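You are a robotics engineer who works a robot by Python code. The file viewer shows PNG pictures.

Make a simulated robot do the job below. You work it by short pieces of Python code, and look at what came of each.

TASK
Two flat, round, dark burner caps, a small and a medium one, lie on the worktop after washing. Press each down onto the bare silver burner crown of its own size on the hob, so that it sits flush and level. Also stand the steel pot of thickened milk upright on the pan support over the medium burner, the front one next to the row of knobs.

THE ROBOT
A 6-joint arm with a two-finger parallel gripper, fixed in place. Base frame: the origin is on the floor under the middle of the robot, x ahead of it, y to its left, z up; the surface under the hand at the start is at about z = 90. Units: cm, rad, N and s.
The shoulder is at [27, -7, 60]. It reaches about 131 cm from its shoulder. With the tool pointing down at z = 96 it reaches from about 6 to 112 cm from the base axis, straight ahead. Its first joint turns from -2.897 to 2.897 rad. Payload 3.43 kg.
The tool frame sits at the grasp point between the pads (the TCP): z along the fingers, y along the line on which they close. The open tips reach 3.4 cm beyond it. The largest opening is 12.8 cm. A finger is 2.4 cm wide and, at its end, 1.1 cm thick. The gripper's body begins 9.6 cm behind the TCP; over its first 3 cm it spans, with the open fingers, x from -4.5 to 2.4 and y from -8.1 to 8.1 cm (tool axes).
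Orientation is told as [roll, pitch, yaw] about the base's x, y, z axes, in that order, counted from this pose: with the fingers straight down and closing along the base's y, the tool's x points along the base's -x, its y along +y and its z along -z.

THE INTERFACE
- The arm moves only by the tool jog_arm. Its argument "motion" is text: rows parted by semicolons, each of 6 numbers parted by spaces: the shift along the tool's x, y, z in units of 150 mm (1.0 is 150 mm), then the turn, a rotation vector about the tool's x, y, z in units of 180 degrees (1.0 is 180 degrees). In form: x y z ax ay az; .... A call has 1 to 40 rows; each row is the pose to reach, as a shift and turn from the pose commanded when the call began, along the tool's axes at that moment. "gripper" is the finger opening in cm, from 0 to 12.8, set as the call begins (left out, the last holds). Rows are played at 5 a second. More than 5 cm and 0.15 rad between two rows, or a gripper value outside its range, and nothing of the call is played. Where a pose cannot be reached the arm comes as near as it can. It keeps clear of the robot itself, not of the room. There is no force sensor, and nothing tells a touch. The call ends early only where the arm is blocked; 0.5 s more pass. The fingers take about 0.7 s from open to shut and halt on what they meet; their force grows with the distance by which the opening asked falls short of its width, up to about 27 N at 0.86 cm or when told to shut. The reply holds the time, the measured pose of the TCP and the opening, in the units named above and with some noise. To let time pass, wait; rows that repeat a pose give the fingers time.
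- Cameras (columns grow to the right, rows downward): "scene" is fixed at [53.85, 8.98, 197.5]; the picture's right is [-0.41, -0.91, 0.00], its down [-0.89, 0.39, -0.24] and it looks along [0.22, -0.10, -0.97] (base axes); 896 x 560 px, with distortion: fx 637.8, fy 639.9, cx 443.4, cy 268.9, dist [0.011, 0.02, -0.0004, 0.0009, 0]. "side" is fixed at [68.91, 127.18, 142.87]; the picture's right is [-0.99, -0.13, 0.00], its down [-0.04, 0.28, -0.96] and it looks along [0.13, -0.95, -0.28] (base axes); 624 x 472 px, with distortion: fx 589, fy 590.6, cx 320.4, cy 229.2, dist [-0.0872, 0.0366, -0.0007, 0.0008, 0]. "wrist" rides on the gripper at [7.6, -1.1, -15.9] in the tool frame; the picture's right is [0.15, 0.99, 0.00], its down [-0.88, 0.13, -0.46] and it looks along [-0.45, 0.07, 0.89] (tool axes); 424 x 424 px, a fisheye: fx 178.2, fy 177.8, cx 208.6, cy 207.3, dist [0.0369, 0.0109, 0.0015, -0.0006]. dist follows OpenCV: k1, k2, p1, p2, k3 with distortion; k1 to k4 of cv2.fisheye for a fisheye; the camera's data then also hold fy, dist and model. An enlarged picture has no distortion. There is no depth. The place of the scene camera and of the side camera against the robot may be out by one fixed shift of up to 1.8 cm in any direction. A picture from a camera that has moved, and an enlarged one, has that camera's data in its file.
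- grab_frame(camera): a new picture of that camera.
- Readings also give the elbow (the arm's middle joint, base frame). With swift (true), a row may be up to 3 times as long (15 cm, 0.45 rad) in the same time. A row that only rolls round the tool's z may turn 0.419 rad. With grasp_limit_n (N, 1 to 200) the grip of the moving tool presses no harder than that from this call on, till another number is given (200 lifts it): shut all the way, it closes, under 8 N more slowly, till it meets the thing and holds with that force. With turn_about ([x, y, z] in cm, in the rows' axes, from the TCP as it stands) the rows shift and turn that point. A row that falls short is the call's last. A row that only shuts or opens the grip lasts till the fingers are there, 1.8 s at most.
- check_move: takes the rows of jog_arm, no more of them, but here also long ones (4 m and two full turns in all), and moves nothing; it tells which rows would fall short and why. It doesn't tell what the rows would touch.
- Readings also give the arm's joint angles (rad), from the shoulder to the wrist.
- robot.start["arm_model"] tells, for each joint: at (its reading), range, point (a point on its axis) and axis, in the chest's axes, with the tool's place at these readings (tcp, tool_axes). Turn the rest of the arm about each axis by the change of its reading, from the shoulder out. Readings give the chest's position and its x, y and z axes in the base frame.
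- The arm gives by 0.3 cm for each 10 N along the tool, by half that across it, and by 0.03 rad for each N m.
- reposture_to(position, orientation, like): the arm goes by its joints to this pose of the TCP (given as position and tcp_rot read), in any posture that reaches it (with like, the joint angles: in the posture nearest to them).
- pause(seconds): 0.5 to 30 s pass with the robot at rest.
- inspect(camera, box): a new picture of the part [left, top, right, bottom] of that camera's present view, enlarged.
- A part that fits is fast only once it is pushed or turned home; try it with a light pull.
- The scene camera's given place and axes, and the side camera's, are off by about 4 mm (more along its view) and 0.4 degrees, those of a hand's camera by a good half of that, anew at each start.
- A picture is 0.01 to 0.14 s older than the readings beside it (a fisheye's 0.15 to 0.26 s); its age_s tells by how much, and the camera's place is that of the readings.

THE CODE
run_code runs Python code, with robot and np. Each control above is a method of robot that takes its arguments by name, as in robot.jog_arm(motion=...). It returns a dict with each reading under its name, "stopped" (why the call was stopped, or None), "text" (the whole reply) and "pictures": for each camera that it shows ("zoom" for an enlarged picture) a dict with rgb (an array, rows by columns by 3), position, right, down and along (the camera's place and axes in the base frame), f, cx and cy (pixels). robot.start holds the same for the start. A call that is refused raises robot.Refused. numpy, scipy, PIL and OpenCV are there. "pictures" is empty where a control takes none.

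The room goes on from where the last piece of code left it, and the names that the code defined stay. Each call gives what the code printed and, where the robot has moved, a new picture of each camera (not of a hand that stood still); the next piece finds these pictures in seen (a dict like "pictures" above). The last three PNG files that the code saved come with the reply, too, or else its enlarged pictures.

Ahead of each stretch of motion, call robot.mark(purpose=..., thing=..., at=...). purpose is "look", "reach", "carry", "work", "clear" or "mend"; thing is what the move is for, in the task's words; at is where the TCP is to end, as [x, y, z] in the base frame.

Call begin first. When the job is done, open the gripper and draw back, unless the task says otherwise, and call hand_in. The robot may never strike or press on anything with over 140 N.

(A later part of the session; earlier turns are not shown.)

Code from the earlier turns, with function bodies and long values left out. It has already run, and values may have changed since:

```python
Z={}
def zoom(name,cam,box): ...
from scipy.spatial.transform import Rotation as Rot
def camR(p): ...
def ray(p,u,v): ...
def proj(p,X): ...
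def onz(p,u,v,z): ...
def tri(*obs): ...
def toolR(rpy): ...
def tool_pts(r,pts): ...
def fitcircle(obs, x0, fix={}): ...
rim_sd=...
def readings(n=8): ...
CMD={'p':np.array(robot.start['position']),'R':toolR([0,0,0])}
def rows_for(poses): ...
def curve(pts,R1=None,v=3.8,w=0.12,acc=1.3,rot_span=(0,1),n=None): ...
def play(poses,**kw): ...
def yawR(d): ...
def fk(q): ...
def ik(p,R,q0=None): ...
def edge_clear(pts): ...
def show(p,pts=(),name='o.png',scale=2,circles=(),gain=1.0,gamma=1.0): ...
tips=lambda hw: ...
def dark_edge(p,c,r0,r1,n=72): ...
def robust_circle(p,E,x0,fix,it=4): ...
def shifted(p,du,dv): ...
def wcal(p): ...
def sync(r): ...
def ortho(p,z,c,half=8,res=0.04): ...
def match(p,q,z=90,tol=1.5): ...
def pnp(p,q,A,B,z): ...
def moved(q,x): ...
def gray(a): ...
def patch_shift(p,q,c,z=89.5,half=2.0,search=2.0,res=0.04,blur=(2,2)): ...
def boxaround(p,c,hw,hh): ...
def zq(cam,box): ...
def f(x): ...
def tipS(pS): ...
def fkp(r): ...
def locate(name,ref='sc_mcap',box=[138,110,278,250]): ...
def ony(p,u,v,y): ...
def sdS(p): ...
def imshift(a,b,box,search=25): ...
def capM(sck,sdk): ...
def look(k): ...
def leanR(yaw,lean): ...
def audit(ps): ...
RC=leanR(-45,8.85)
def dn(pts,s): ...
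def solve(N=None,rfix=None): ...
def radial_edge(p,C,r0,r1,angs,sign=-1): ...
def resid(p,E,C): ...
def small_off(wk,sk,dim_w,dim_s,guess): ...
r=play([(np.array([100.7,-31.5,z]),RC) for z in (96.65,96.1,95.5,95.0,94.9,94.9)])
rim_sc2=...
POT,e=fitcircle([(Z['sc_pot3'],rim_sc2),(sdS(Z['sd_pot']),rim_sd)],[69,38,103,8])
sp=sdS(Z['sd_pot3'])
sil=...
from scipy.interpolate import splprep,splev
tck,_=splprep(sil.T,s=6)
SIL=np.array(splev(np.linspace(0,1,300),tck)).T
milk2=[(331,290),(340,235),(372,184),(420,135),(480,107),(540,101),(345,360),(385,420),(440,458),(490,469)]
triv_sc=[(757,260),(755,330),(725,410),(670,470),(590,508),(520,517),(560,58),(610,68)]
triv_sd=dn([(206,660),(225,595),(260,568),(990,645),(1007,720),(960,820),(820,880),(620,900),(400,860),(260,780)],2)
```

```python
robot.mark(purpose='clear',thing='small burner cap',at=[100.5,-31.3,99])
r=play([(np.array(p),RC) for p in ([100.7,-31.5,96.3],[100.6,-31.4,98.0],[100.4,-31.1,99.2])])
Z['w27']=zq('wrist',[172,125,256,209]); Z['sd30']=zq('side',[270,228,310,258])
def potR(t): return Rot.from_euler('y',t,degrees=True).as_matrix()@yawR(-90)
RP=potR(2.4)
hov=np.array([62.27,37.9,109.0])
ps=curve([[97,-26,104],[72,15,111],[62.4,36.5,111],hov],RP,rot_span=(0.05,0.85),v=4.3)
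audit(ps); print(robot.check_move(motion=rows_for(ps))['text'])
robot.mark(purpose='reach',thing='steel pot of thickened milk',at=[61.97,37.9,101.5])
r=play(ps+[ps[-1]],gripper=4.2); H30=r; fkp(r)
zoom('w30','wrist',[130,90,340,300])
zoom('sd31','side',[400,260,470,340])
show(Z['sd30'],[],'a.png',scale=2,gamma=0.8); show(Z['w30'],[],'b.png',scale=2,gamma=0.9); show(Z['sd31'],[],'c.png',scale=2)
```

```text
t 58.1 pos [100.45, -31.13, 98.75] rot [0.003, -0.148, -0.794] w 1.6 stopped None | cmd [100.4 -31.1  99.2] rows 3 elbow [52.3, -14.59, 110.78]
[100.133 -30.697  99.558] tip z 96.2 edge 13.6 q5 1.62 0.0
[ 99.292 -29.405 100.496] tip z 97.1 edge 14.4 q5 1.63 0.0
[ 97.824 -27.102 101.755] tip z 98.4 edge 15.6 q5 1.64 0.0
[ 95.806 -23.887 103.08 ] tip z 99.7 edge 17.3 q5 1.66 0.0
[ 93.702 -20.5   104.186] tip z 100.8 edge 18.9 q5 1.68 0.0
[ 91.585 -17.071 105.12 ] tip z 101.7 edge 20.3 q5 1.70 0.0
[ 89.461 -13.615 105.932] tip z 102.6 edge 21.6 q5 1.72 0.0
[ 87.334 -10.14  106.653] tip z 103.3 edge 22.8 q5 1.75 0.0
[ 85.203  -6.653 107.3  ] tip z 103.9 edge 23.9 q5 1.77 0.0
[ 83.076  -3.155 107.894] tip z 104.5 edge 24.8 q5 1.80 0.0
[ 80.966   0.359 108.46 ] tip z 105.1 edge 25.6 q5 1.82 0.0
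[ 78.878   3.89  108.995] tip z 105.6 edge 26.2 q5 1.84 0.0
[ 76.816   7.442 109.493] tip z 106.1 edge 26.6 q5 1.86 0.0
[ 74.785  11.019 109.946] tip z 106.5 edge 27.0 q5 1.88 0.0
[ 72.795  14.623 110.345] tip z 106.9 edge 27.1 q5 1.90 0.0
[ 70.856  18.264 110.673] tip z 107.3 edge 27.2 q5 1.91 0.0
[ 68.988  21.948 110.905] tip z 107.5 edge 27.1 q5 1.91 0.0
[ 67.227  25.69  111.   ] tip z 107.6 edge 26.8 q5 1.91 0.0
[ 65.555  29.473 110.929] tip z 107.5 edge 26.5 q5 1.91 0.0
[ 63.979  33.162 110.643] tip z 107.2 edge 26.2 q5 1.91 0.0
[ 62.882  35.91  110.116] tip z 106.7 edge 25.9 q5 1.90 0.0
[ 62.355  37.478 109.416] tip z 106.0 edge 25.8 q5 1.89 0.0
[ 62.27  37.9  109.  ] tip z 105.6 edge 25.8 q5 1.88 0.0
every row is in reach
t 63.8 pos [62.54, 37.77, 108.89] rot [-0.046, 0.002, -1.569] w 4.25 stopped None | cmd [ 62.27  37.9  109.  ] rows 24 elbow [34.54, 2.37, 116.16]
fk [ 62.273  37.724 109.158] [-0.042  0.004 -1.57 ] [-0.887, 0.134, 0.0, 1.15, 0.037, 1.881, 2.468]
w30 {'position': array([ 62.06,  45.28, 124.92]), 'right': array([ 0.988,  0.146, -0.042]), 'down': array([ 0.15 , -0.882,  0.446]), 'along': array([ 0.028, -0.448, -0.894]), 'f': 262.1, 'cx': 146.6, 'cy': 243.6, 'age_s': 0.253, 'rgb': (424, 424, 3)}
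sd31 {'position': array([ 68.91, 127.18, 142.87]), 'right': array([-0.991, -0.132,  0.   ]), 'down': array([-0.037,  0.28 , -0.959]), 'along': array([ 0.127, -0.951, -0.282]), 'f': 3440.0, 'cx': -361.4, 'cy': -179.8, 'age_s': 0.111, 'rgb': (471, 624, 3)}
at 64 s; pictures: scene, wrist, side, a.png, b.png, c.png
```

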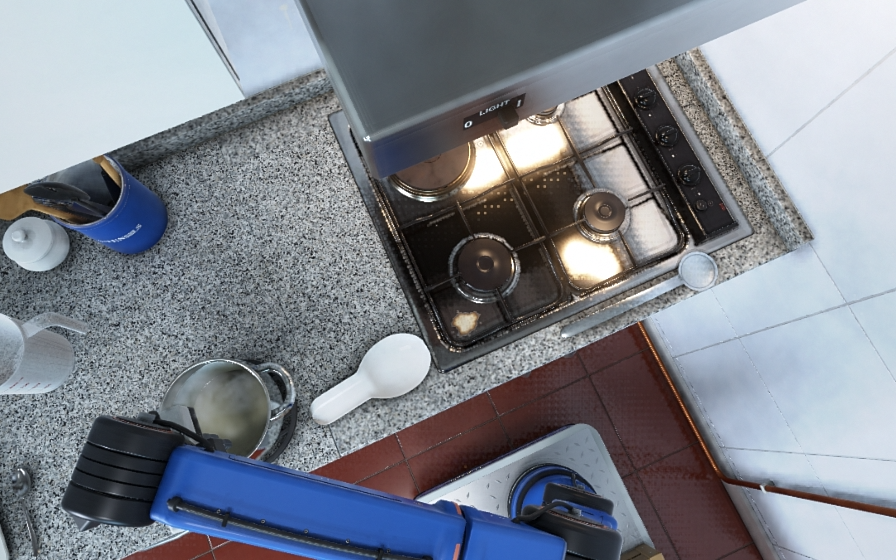

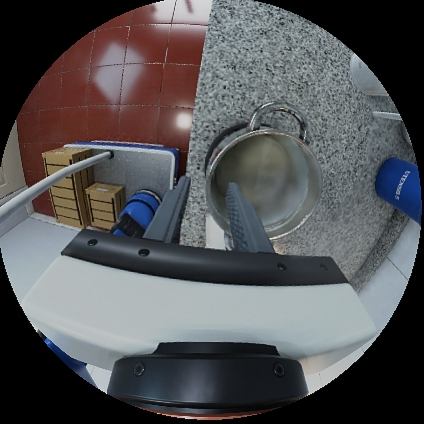

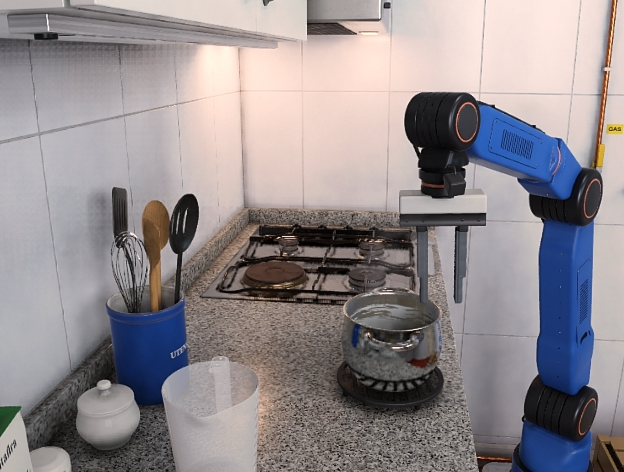

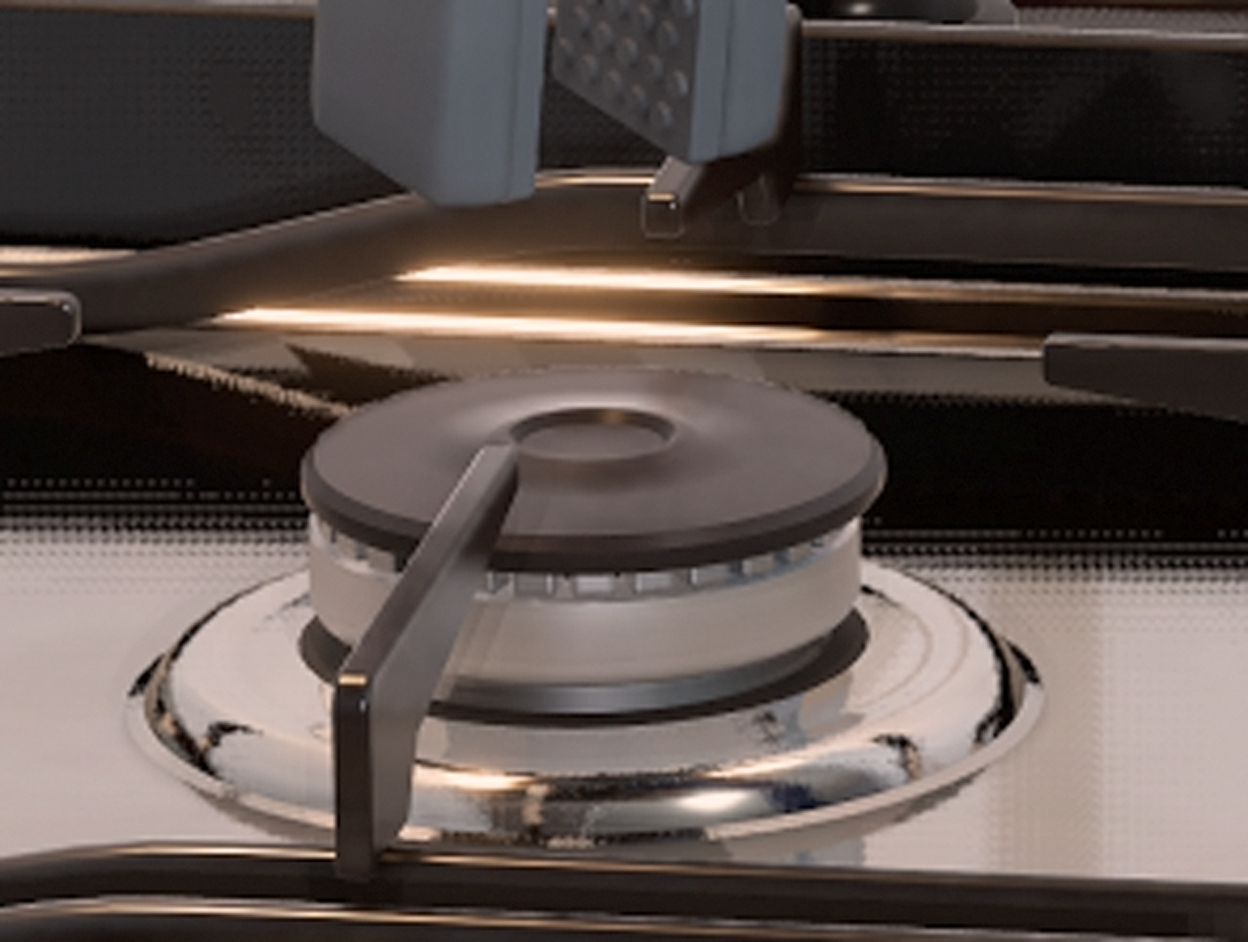

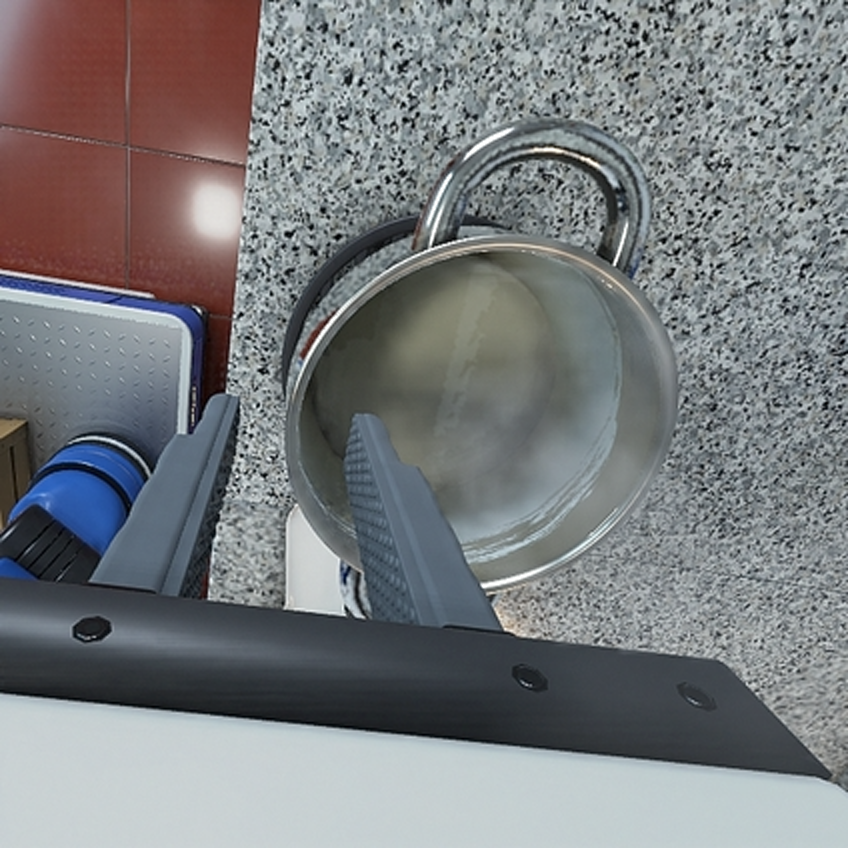

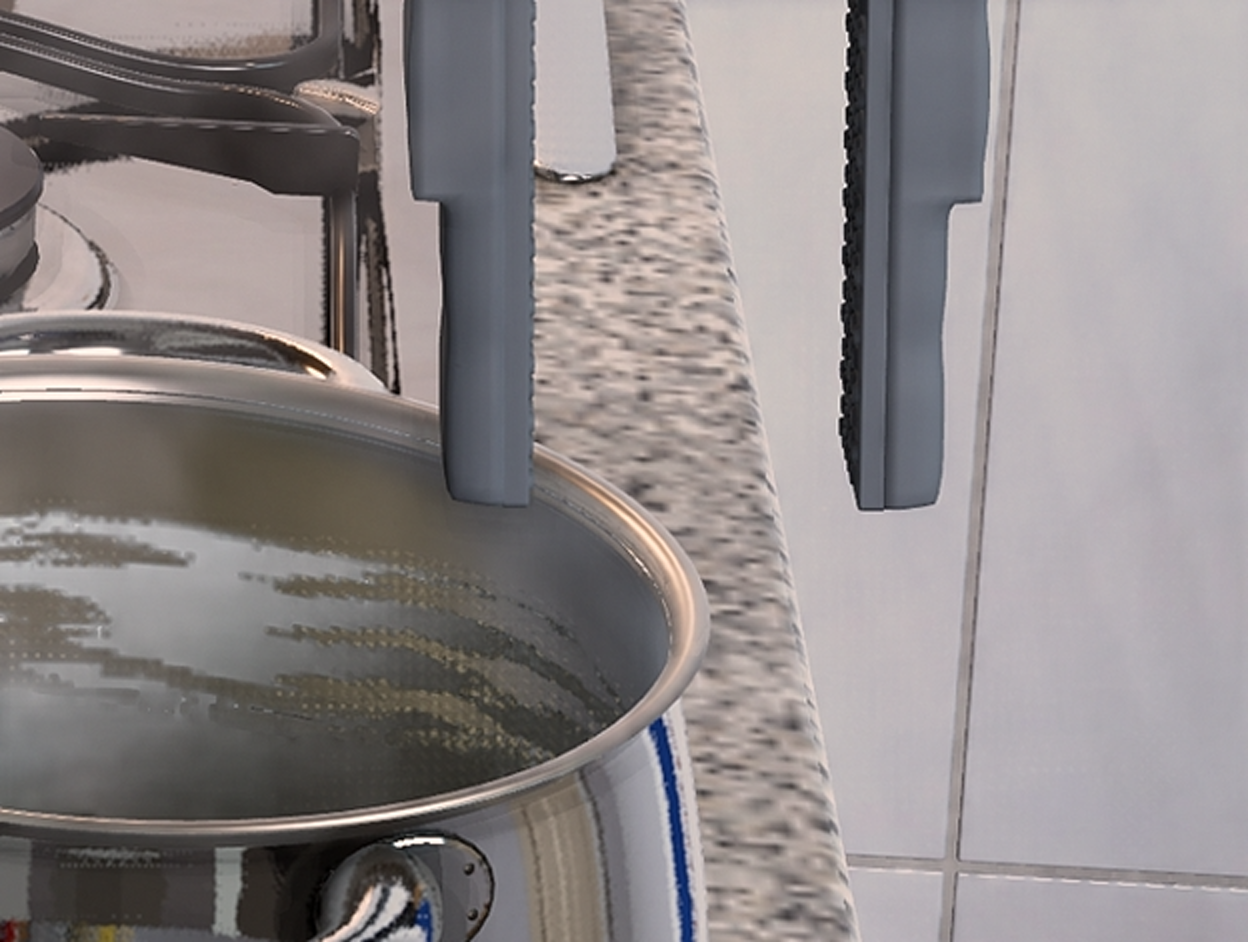

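```python
Z['sc_potw']=zq('scene',[60,300,260,440])
Z['w30g']=zq('wrist',[190,60,330,200])
ref=dict(robot.start['pictures']['scene'])
A,B=match(Z['sc_potw'],Z['w30g']); x,e=pnp(Z['sc_potw'],Z['w30g'],A,B,89.5); print(len(A),x,e)
w30S=moved(Z['w30'],x); print('tip S',tipS(w30S))
rimw=dn([(286,420),(310,345),(370,282),(440,245),(520,235),(600,255),(655,305),(678,390),(660,470),(610,540),(540,580),(300,505),(330,545)],2)
print('rim in wrist',fitcircle([(w30S,rimw)],[69,38,103.35,8.08],{2:103.35}))
s31=sdS(Z['sd31']); ty=tipS(w30S)[1]
print('side tips',ony(s31,*dn([529,506],2),ty+1.15),ony(s31,*dn([860,510],2),ty+1.15))
print('milk',fitcircle([(Z['sc_pot3'],milk2),(w30S,dn([(490,260),(530,290),(552,340),(552,400),(325,420),(315,370)],2))],[69,38,94,7]))
Z['w30m']=zq('wrist',[200,125,320,245]); show(moved(Z['w30m'],x),[],'a.png',scale=2,circles=[[69.12,38.16,93.6,7.05]])
```

```text
993 [-0.761  0.182 -0.587 -0.004  0.002  0.001] 0.192743139622097
tip S [ 61.526  38.185 105.354]
rim in wrist (array([ 69.194,  38.184, 103.35 ,   8.043]), np.float64(0.06918935766224721))
side tips [ 63.644  39.335 105.2  ] [ 59.244  39.335 105.382]
milk (array([69.264, 38.212, 93.654,  6.955]), np.float64(0.12046165176779627))
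at 64 s; pictures: a.png
```

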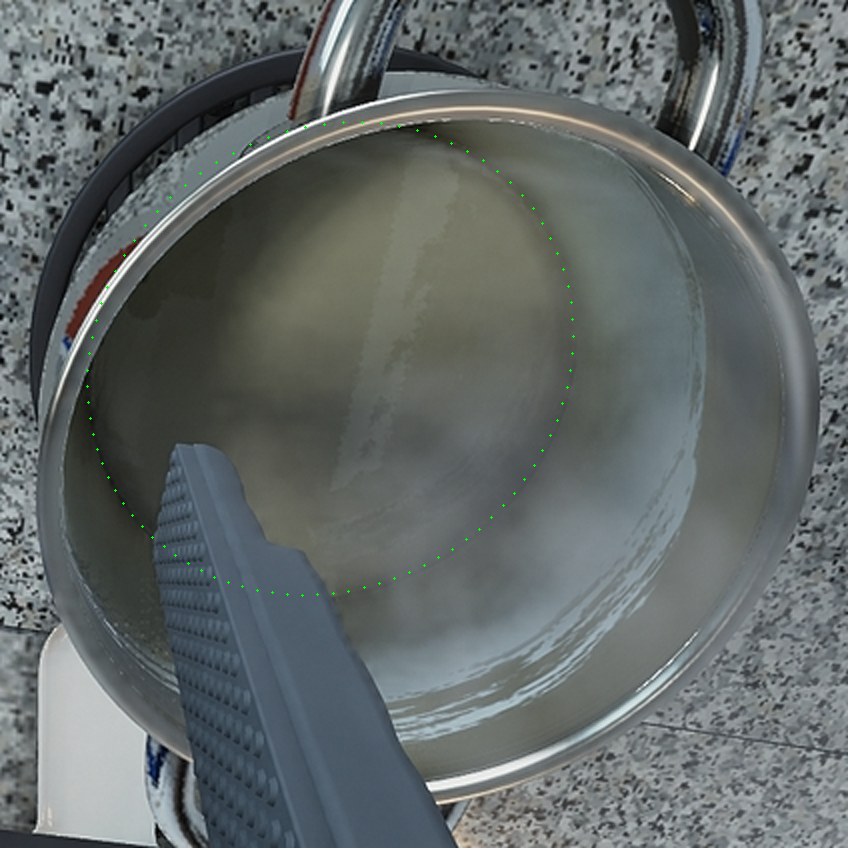

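```python
tgt=CMD['p']+np.array([-0.38,0.0,-8.3])
robot.mark(purpose='reach',thing='steel pot of thickened milk',at=list(np.round(tgt,2)))
ps=curve([tgt],RP,acc=1.0)
r=play(ps+[ps[-1]]); G30=r; fkp(r)
Z['sd32']=zq('side',[330,280,470,410]); Z['w31']=zq('wrist',[150,110,310,270])
Z['w31g']=zq('wrist',[190,20,330,160]); A,B=match(Z['sc_potw'],Z['w31g']); x,e=pnp(Z['sc_potw'],Z['w31g'],A,B,89.5); print(len(A),x,e,'tip S',tipS(moved(Z['w31g'],x)))
show(Z['sd32'],[],'a.png',scale=2,gamma=0.9); show(Z['w31'],[],'b.png',scale=2,gamma=0.9)
```

```text
t 65.3 pos [62.07, 37.77, 100.68] rot [-0.046, 0.002, -1.569] w 4.25 stopped None | cmd [ 61.89  37.9  100.7 ] rows 7 elbow [32.39, 0.18, 116.69]
fk [ 61.899  37.694 100.823] [-0.042  0.003 -1.57 ] [-0.892, 0.084, 0.0, 1.389, 0.035, 1.693, 2.466]
84 [-0.688  0.011 -0.181 -0.005  0.006 -0.   ] 0.23746189730228162 tip S [61.113 37.957 97.422]
at 65 s; pictures: scene, wrist, side, a.png, b.png
```

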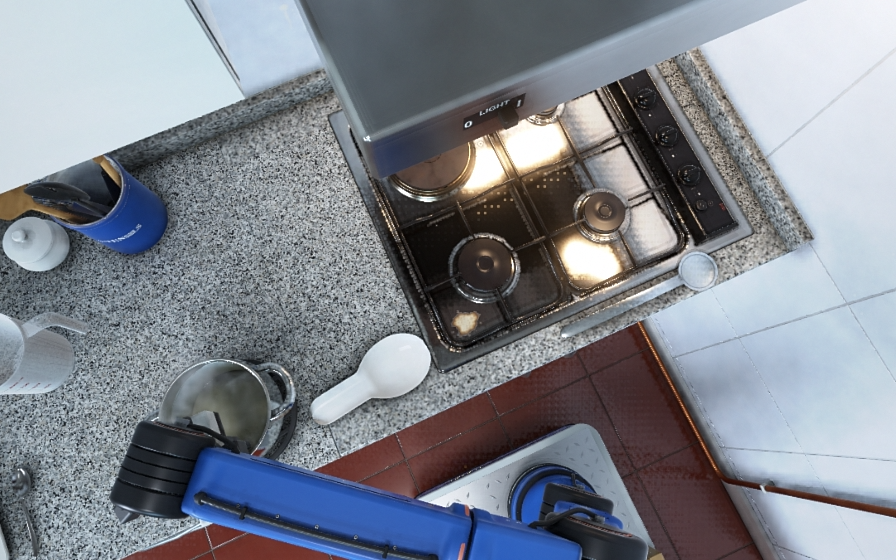

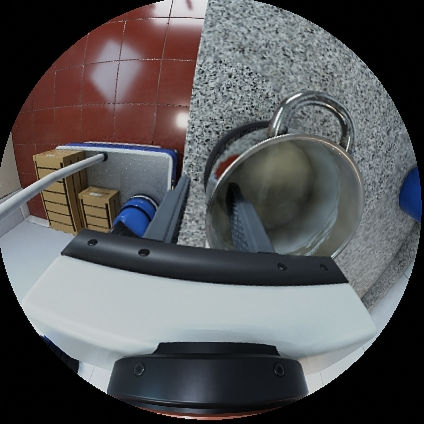

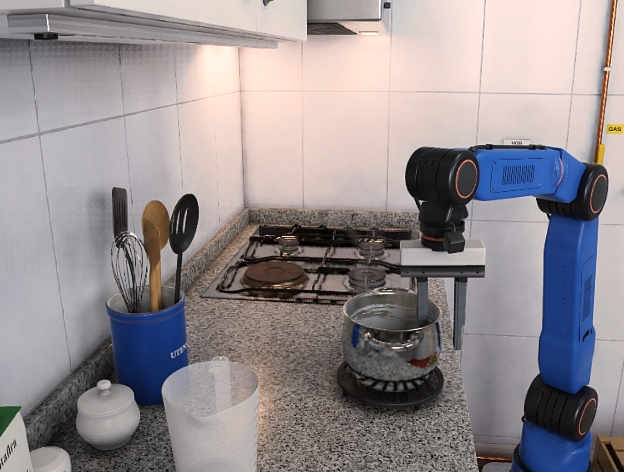

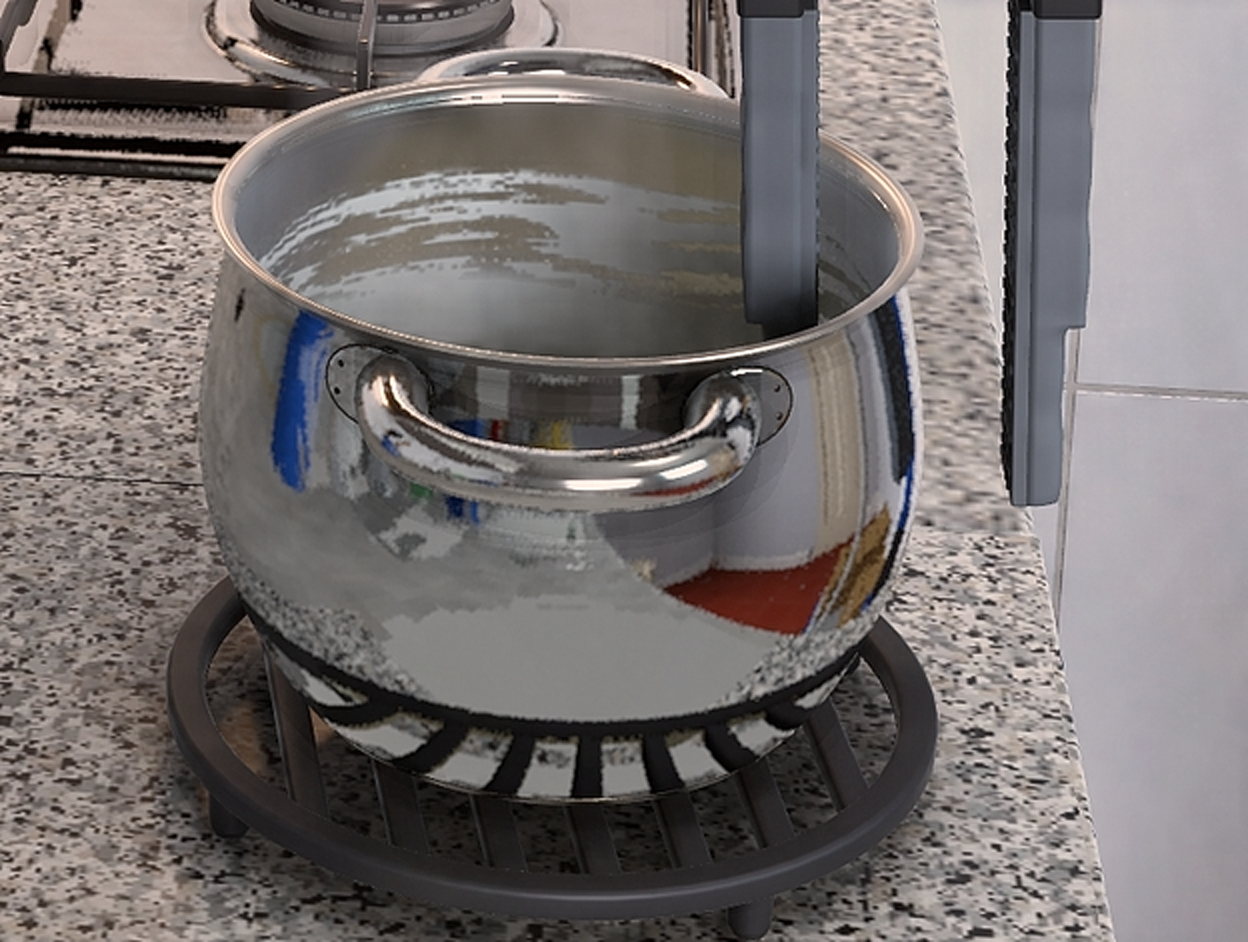

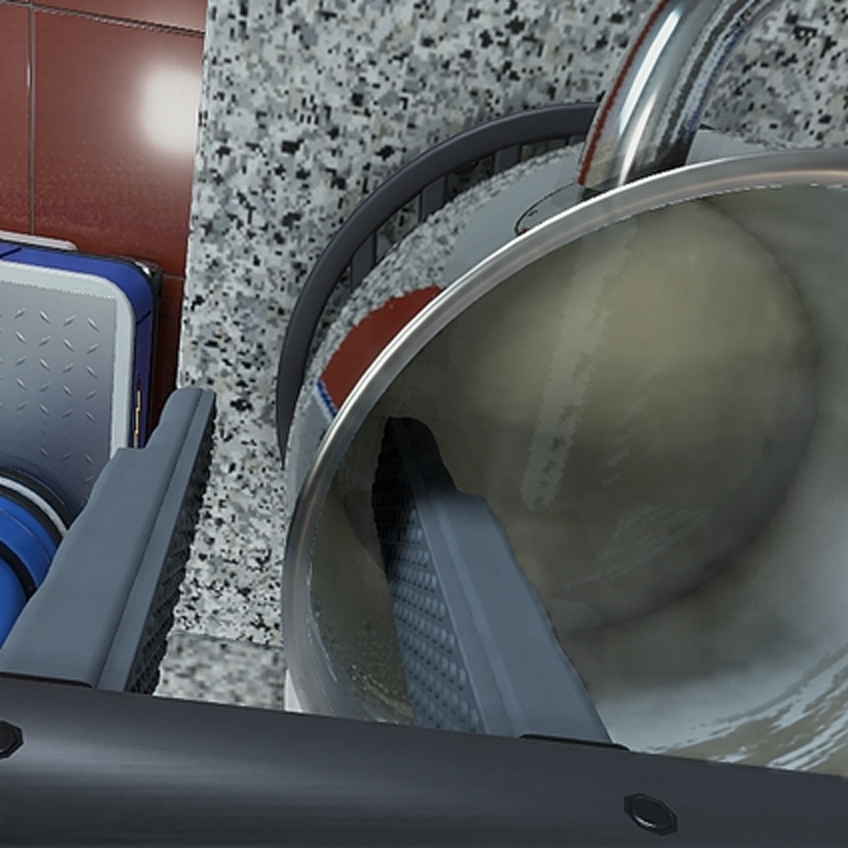

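```python
r=play([(CMD['p'],CMD['R'])]*2,gripper=0); G31=r; fkp(r)
Z['sd33']=zq('side',[330,280,470,410])
show(Z['sd33'],[],'a.png',scale=2,gamma=0.9)
print('handle',imshift(Z['sd32'],Z['sd33'],(160,165,400,262),15),'left rim',imshift(Z['sd32'],Z['sd33'],(105,80,140,150),15),'trivet',imshift(Z['sd32'],Z['sd33'],(200,425,400,455),12))
```

```text
t 66.5 pos [62.07, 37.78, 100.71] rot [-0.049, 0.004, -1.572] w 0.76 stopped None | cmd [ 61.89  37.9  100.7 ] rows 2 elbow [33.04, 0.18, 116.41]
fk [ 61.844  37.743 100.857] [-0.047  0.001 -1.57 ] [-0.892, 0.086, 0.0, 1.386, 0.038, 1.698, 2.466]
handle (3.6, -0.86, 0.89) left rim (6.08, -0.68, 0.9) trivet (0.04, 0.0, 1.0)
at 67 s; pictures: scene, wrist, side, a.png
```

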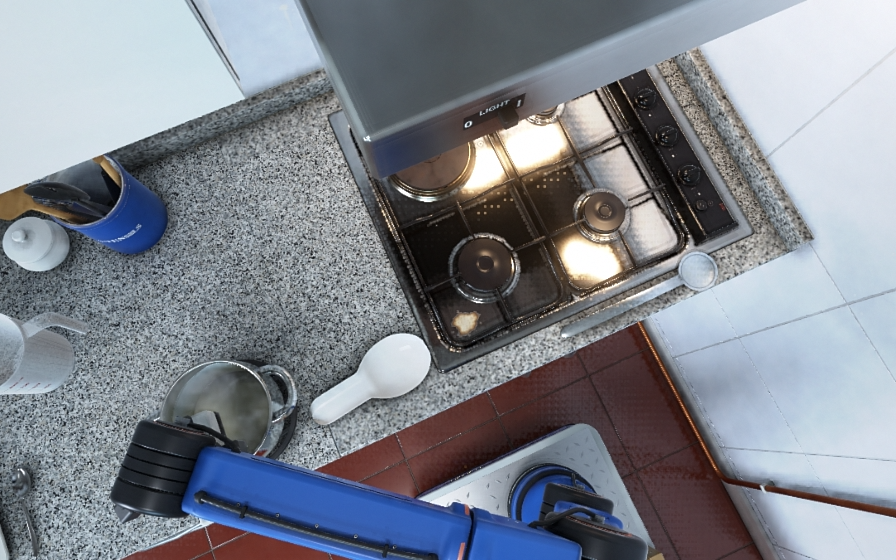

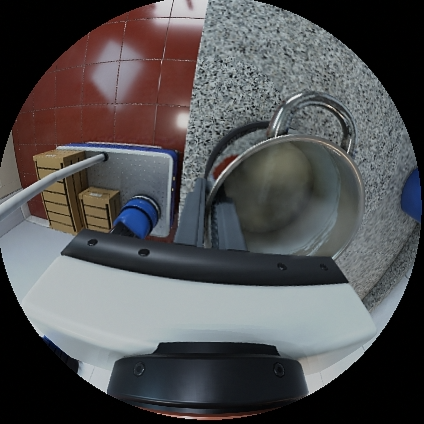

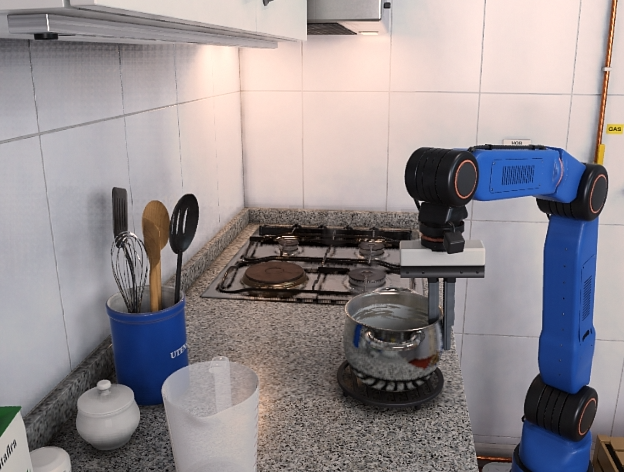

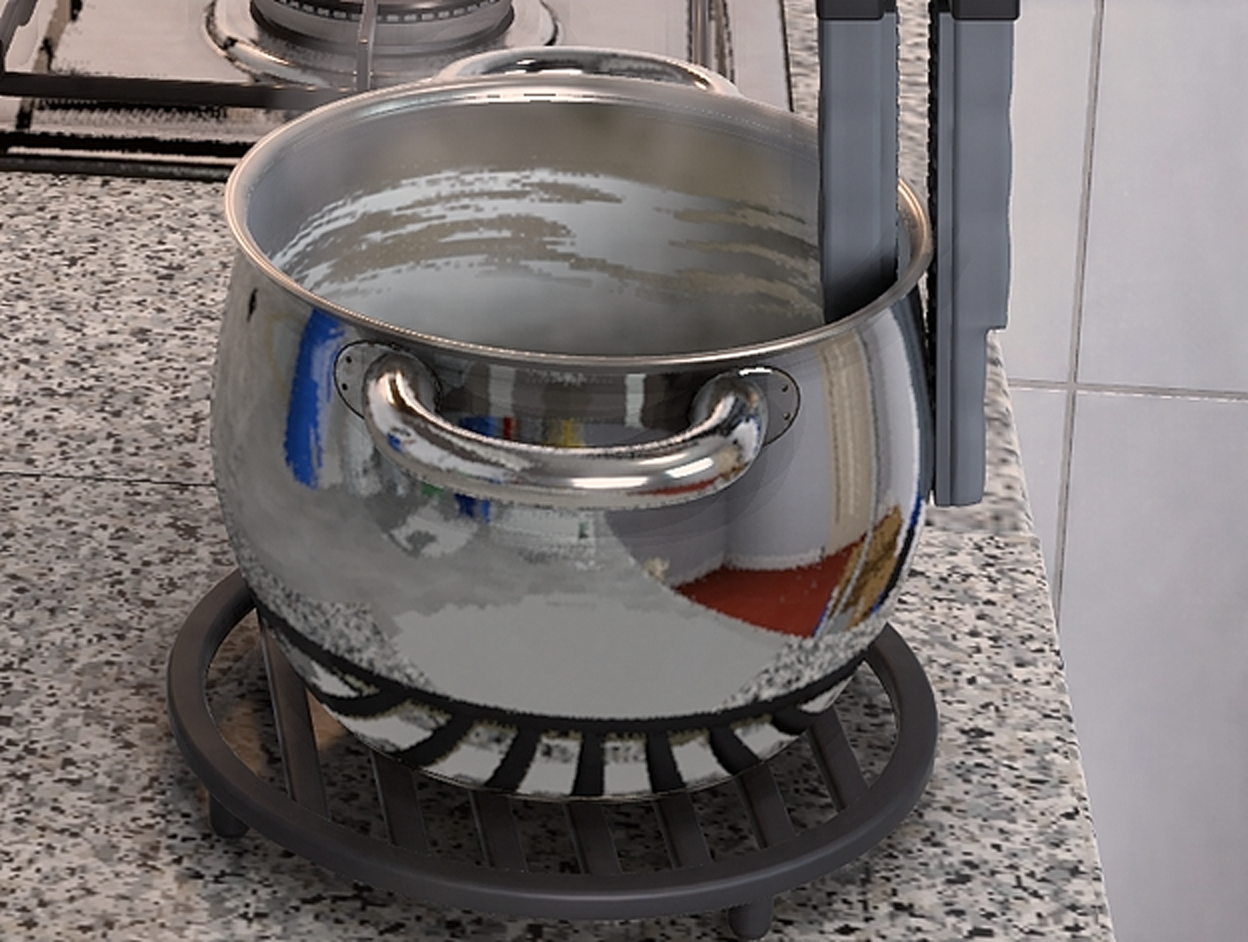

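```python
robot.mark(purpose='carry',thing='steel pot of thickened milk',at=[68.6,-31.4,102.2])
ps=curve([CMD['p']+np.array([0,0,3.0])],RP,acc=0.5)
r=play(ps+[ps[-1]]); H31=r; fkp(r)
Z['sd34']=zq('side',[330,265,470,395]); Z['w32']=zq('wrist',[170,80,380,290])
show(Z['sd34'],[],'a.png',scale=2,gamma=0.9)
```

```text
t 68.3 pos [61.96, 37.78, 103.82] rot [-0.05, 0.002, -1.57] w 0.77 stopped None | cmd [ 61.89  37.9  103.7 ] rows 6 elbow [33.29, 0.91, 116.59]
fk [ 61.855  37.639 103.941] [-0.049  0.002 -1.571] [-0.89, 0.098, 0.0, 1.307, 0.04, 1.766, 2.468]
at 68 s; pictures: scene, wrist, side, a.png
```

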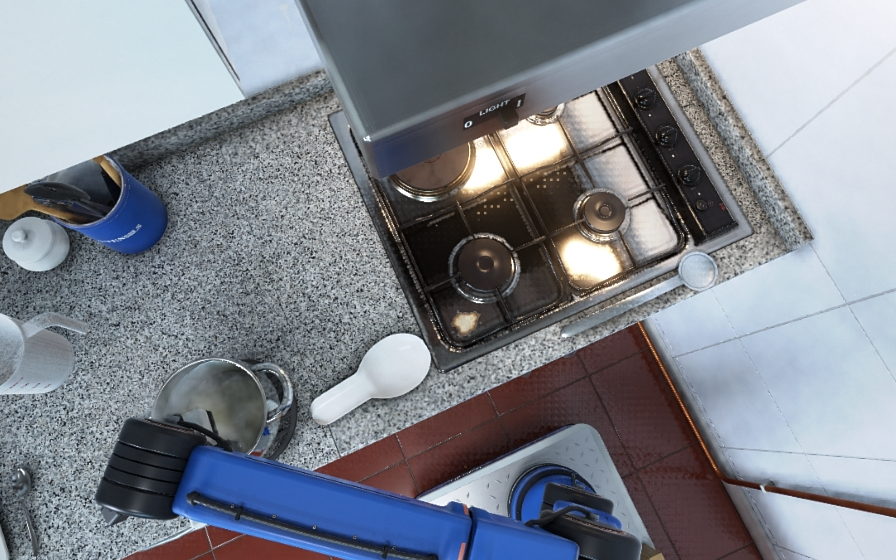

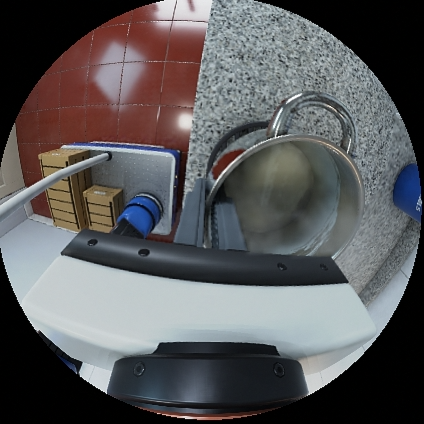

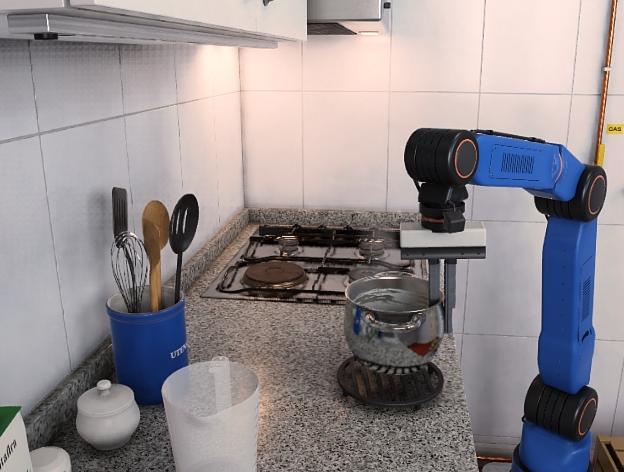

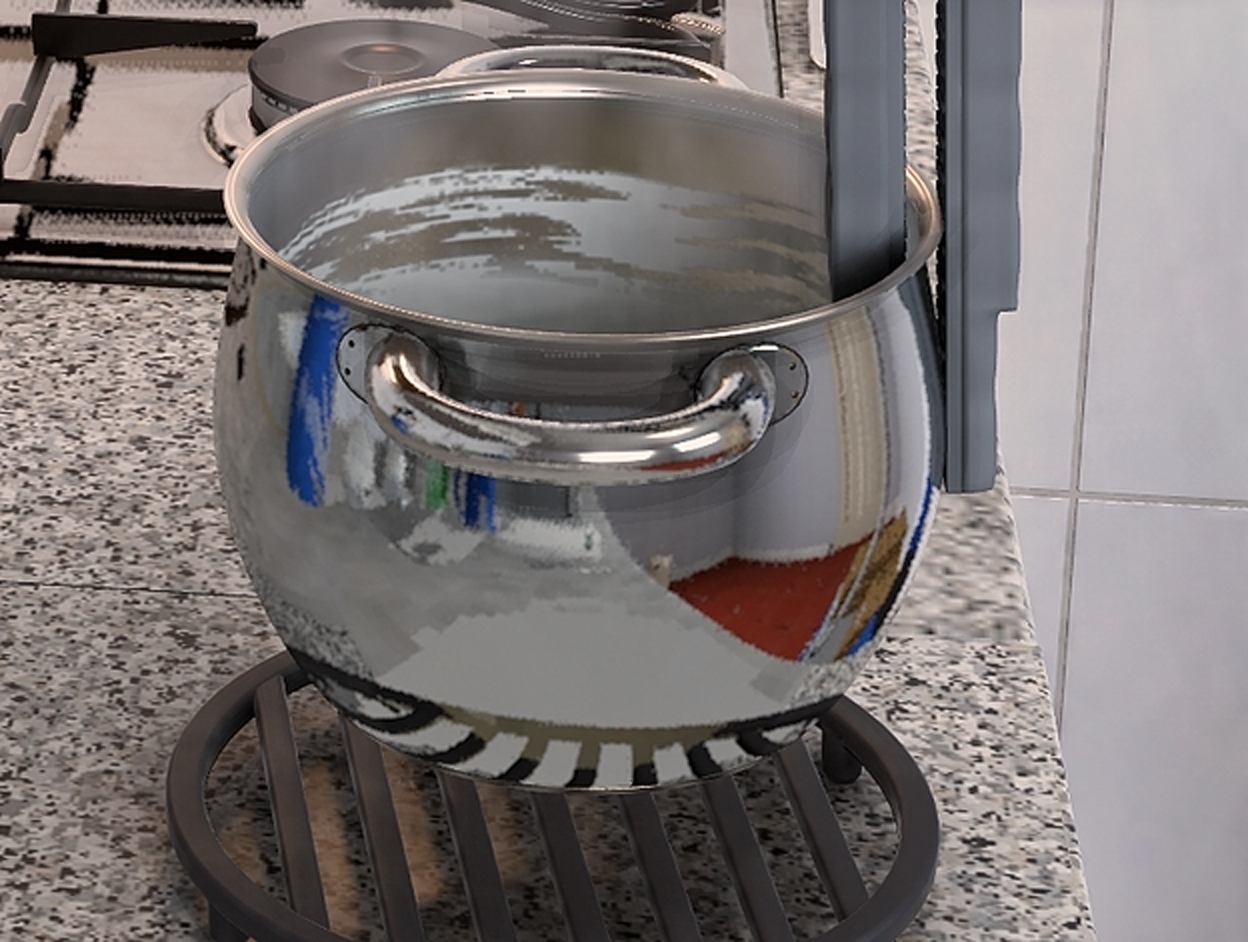

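```python
ps=curve([[62.2,35.5,106.5],[68.4,-24,106.8],[69.02,-31.37,106.3],[69.02,-31.37,104.0]],RP,v=3.3,acc=0.6)
audit(ps[::3]); print(robot.check_move(motion=rows_for(ps))['text'])
r=play(ps+[ps[-1]]); H32=r; fkp(r)
Z['sd35']=zq('side',[325,185,425,275]); Z['sc35']=zq('scene',[530,130,710,270]); Z['w33']=zq('wrist',[170,80,380,290])
show(Z['sd35'],[],'a.png',scale=2,gamma=0.9); show(Z['sc35'],[],'b.png',scale=1); show(Z['w33'],[],'c.png',scale=2)
```

```text
[ 61.915  37.698 103.893] tip z 100.5 edge 26.6 q5 1.76 0.0
[ 62.355  33.74  105.189] tip z 101.8 edge 27.4 q5 1.78 0.0
[ 63.28   25.049 106.114] tip z 102.7 edge 29.2 q5 1.80 0.0
[ 64.28   15.523 106.511] tip z 103.1 edge 30.2 q5 1.81 0.0
[ 65.275   5.988 106.649] tip z 103.3 edge 30.2 q5 1.82 0.0
[ 66.267  -3.547 106.689] tip z 103.3 edge 30.2 q5 1.83 0.0
[ 67.252 -13.084 106.706] tip z 103.3 edge 30.2 q5 1.82 0.0
[ 68.222 -22.621 106.669] tip z 103.3 edge 30.2 q5 1.82 0.0
[ 68.911 -30.079 106.005] tip z 102.6 edge 29.3 q5 1.80 0.0
[ 69.02 -31.37 104.  ] tip z 100.6 edge 29.2 q5 1.76 0.0
every row is in reach
t 75.0 pos [69.01, -31.51, 103.87] rot [-0.041, 0.003, -1.57] w 0.77 stopped None | cmd [ 69.02 -31.37 104.  ] rows 29 elbow [28.84, -7.95, 117.25]
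fk [ 68.73  -31.382 104.037] [-0.043  0.003 -1.573] [0.518, -0.047, 0.0, 1.468, -0.019, 1.759, 1.051]
at 75 s; pictures: scene, wrist, side, a.png, b.png, c.png
```

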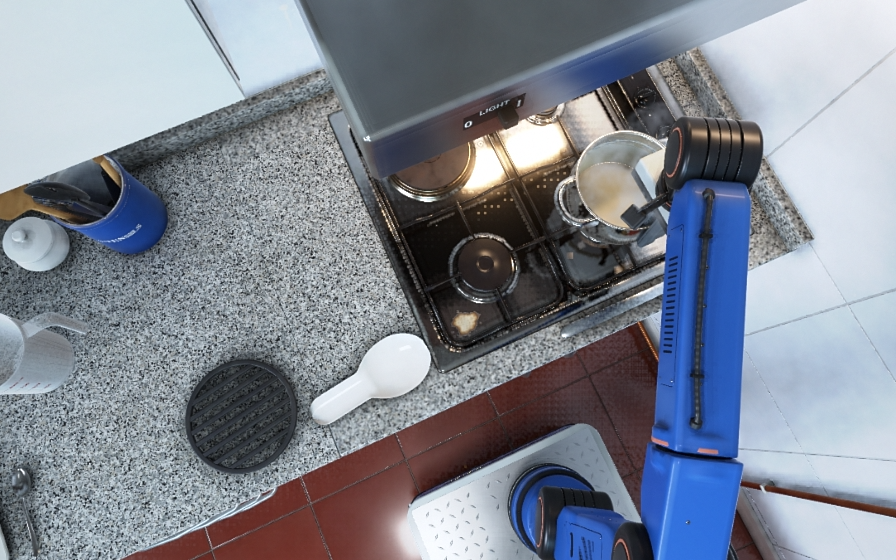

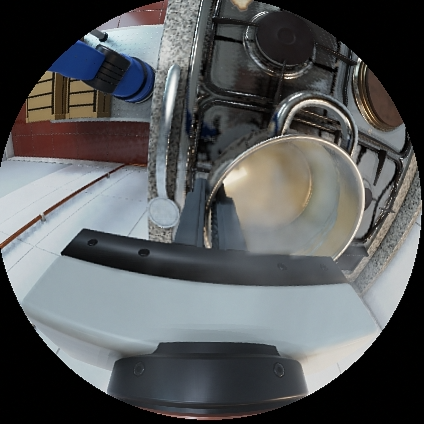

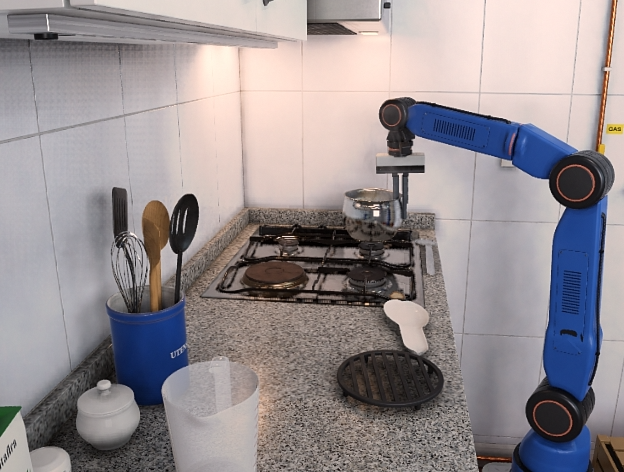

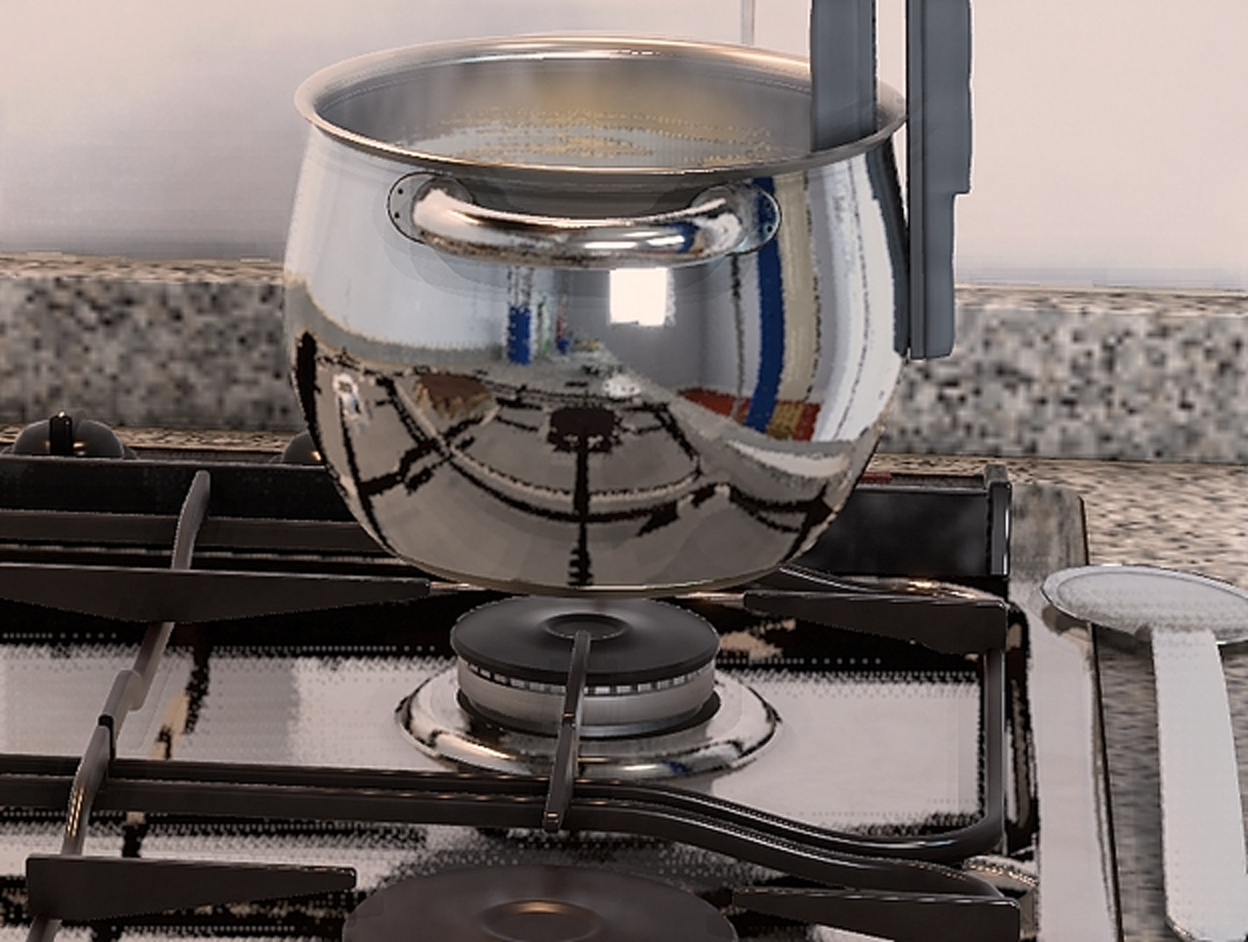

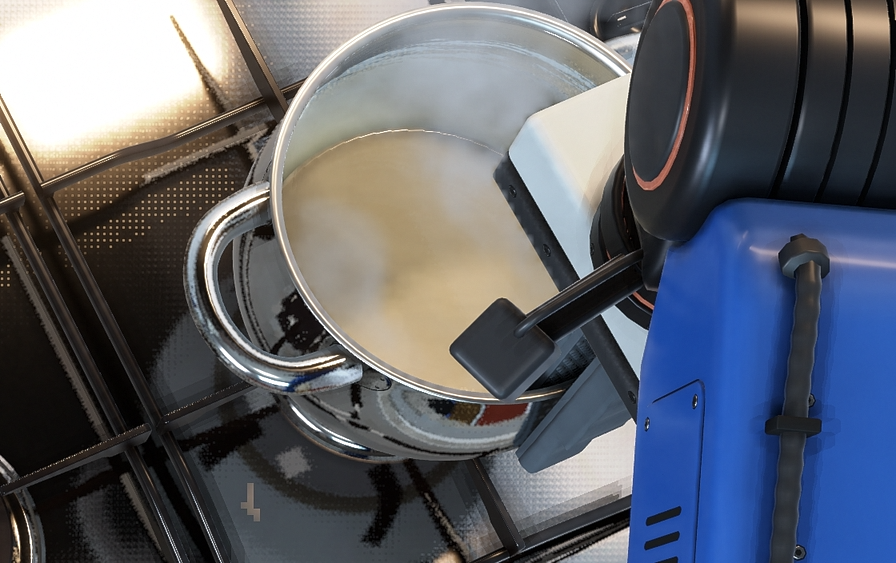

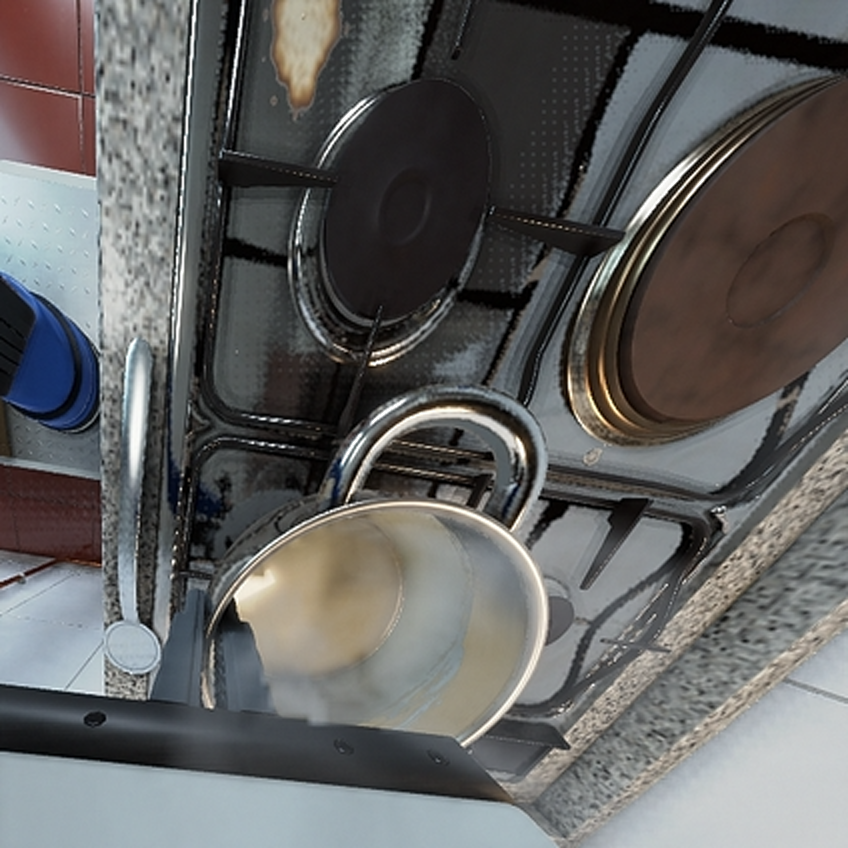

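```python
s35=sdS(Z['sd35'])
rs=[(269,200),(278,130),(315,68),(380,20),(460,2),(540,12),(600,42),(285,270),(320,330),(370,372),(440,398),(560,398)]
rd=dn([(295,97),(340,62),(450,41),(590,34),(720,43),(800,58),(907,108),(860,150),(750,169),(600,174),(450,166),(350,145)],2)
PC,e=fitcircle([(Z['sc35'],rs),(s35,rd)],[76,-31.8,106,8.08]); print(PC,e)
base=dn([(410,565),(470,586),(540,595),(600,597),(680,594),(750,582),(790,563)],2)
print('base',fitcircle([(s35,base)],[76,PC[1],94.5,6],{1:PC[1]}))
print('base on trivet',fitcircle([(sp,dn([(400,738),(470,772),(540,792),(620,799),(700,795),(760,782),(830,750)],2))],[69.1,38.16,91.5,6],{1:38.16}))
```

```text
[ 75.959 -31.692 106.381   8.143] 0.06178950055122113
base (array([ 75.97 , -31.692,  94.51 ,   5.734]), np.float64(0.020604921391409257))
base on trivet (array([69.104, 38.16 , 91.698,  6.028]), np.float64(0.011280684239053746))
at 75 s; pictures: none, as the robot has not moved
```

```python
ps=[(np.array([69.02,y,z]),RP) for y,z in ((-31.41,103.8),(-31.47,103.3),(-31.49,102.8),(-31.49,102.45),(-31.49,102.25),(-31.49,102.2))]
r=play(ps); H33=r; fkp(r)
Z['sd36']=zq('side',[325,185,425,275])
print('rim',imshift(Z['sd35'],Z['sd36'],(140,45,260,110),44),'finger',imshift(Z['sd35'],Z['sd36'],(455,80,500,190),44))
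show(Z['sd36'],[],'a.png',scale=2,gamma=0.8)
```

```text
t 76.2 pos [69.22, -31.43, 102.43] rot [-0.037, -0.004, -1.571] w 0.77 stopped None | cmd [ 69.02 -31.49 102.2 ] rows 6 elbow [28.18, -7.57, 117.3]
fk [ 68.754 -31.458 102.756] [-0.035 -0.006 -1.574] [0.517, -0.056, 0.0, 1.504, -0.023, 1.721, 1.054]
rim (-0.72, 24.89, 0.88) finger (-1.75, 24.97, 0.88)
at 76 s; pictures: scene, wrist, side, a.png
```

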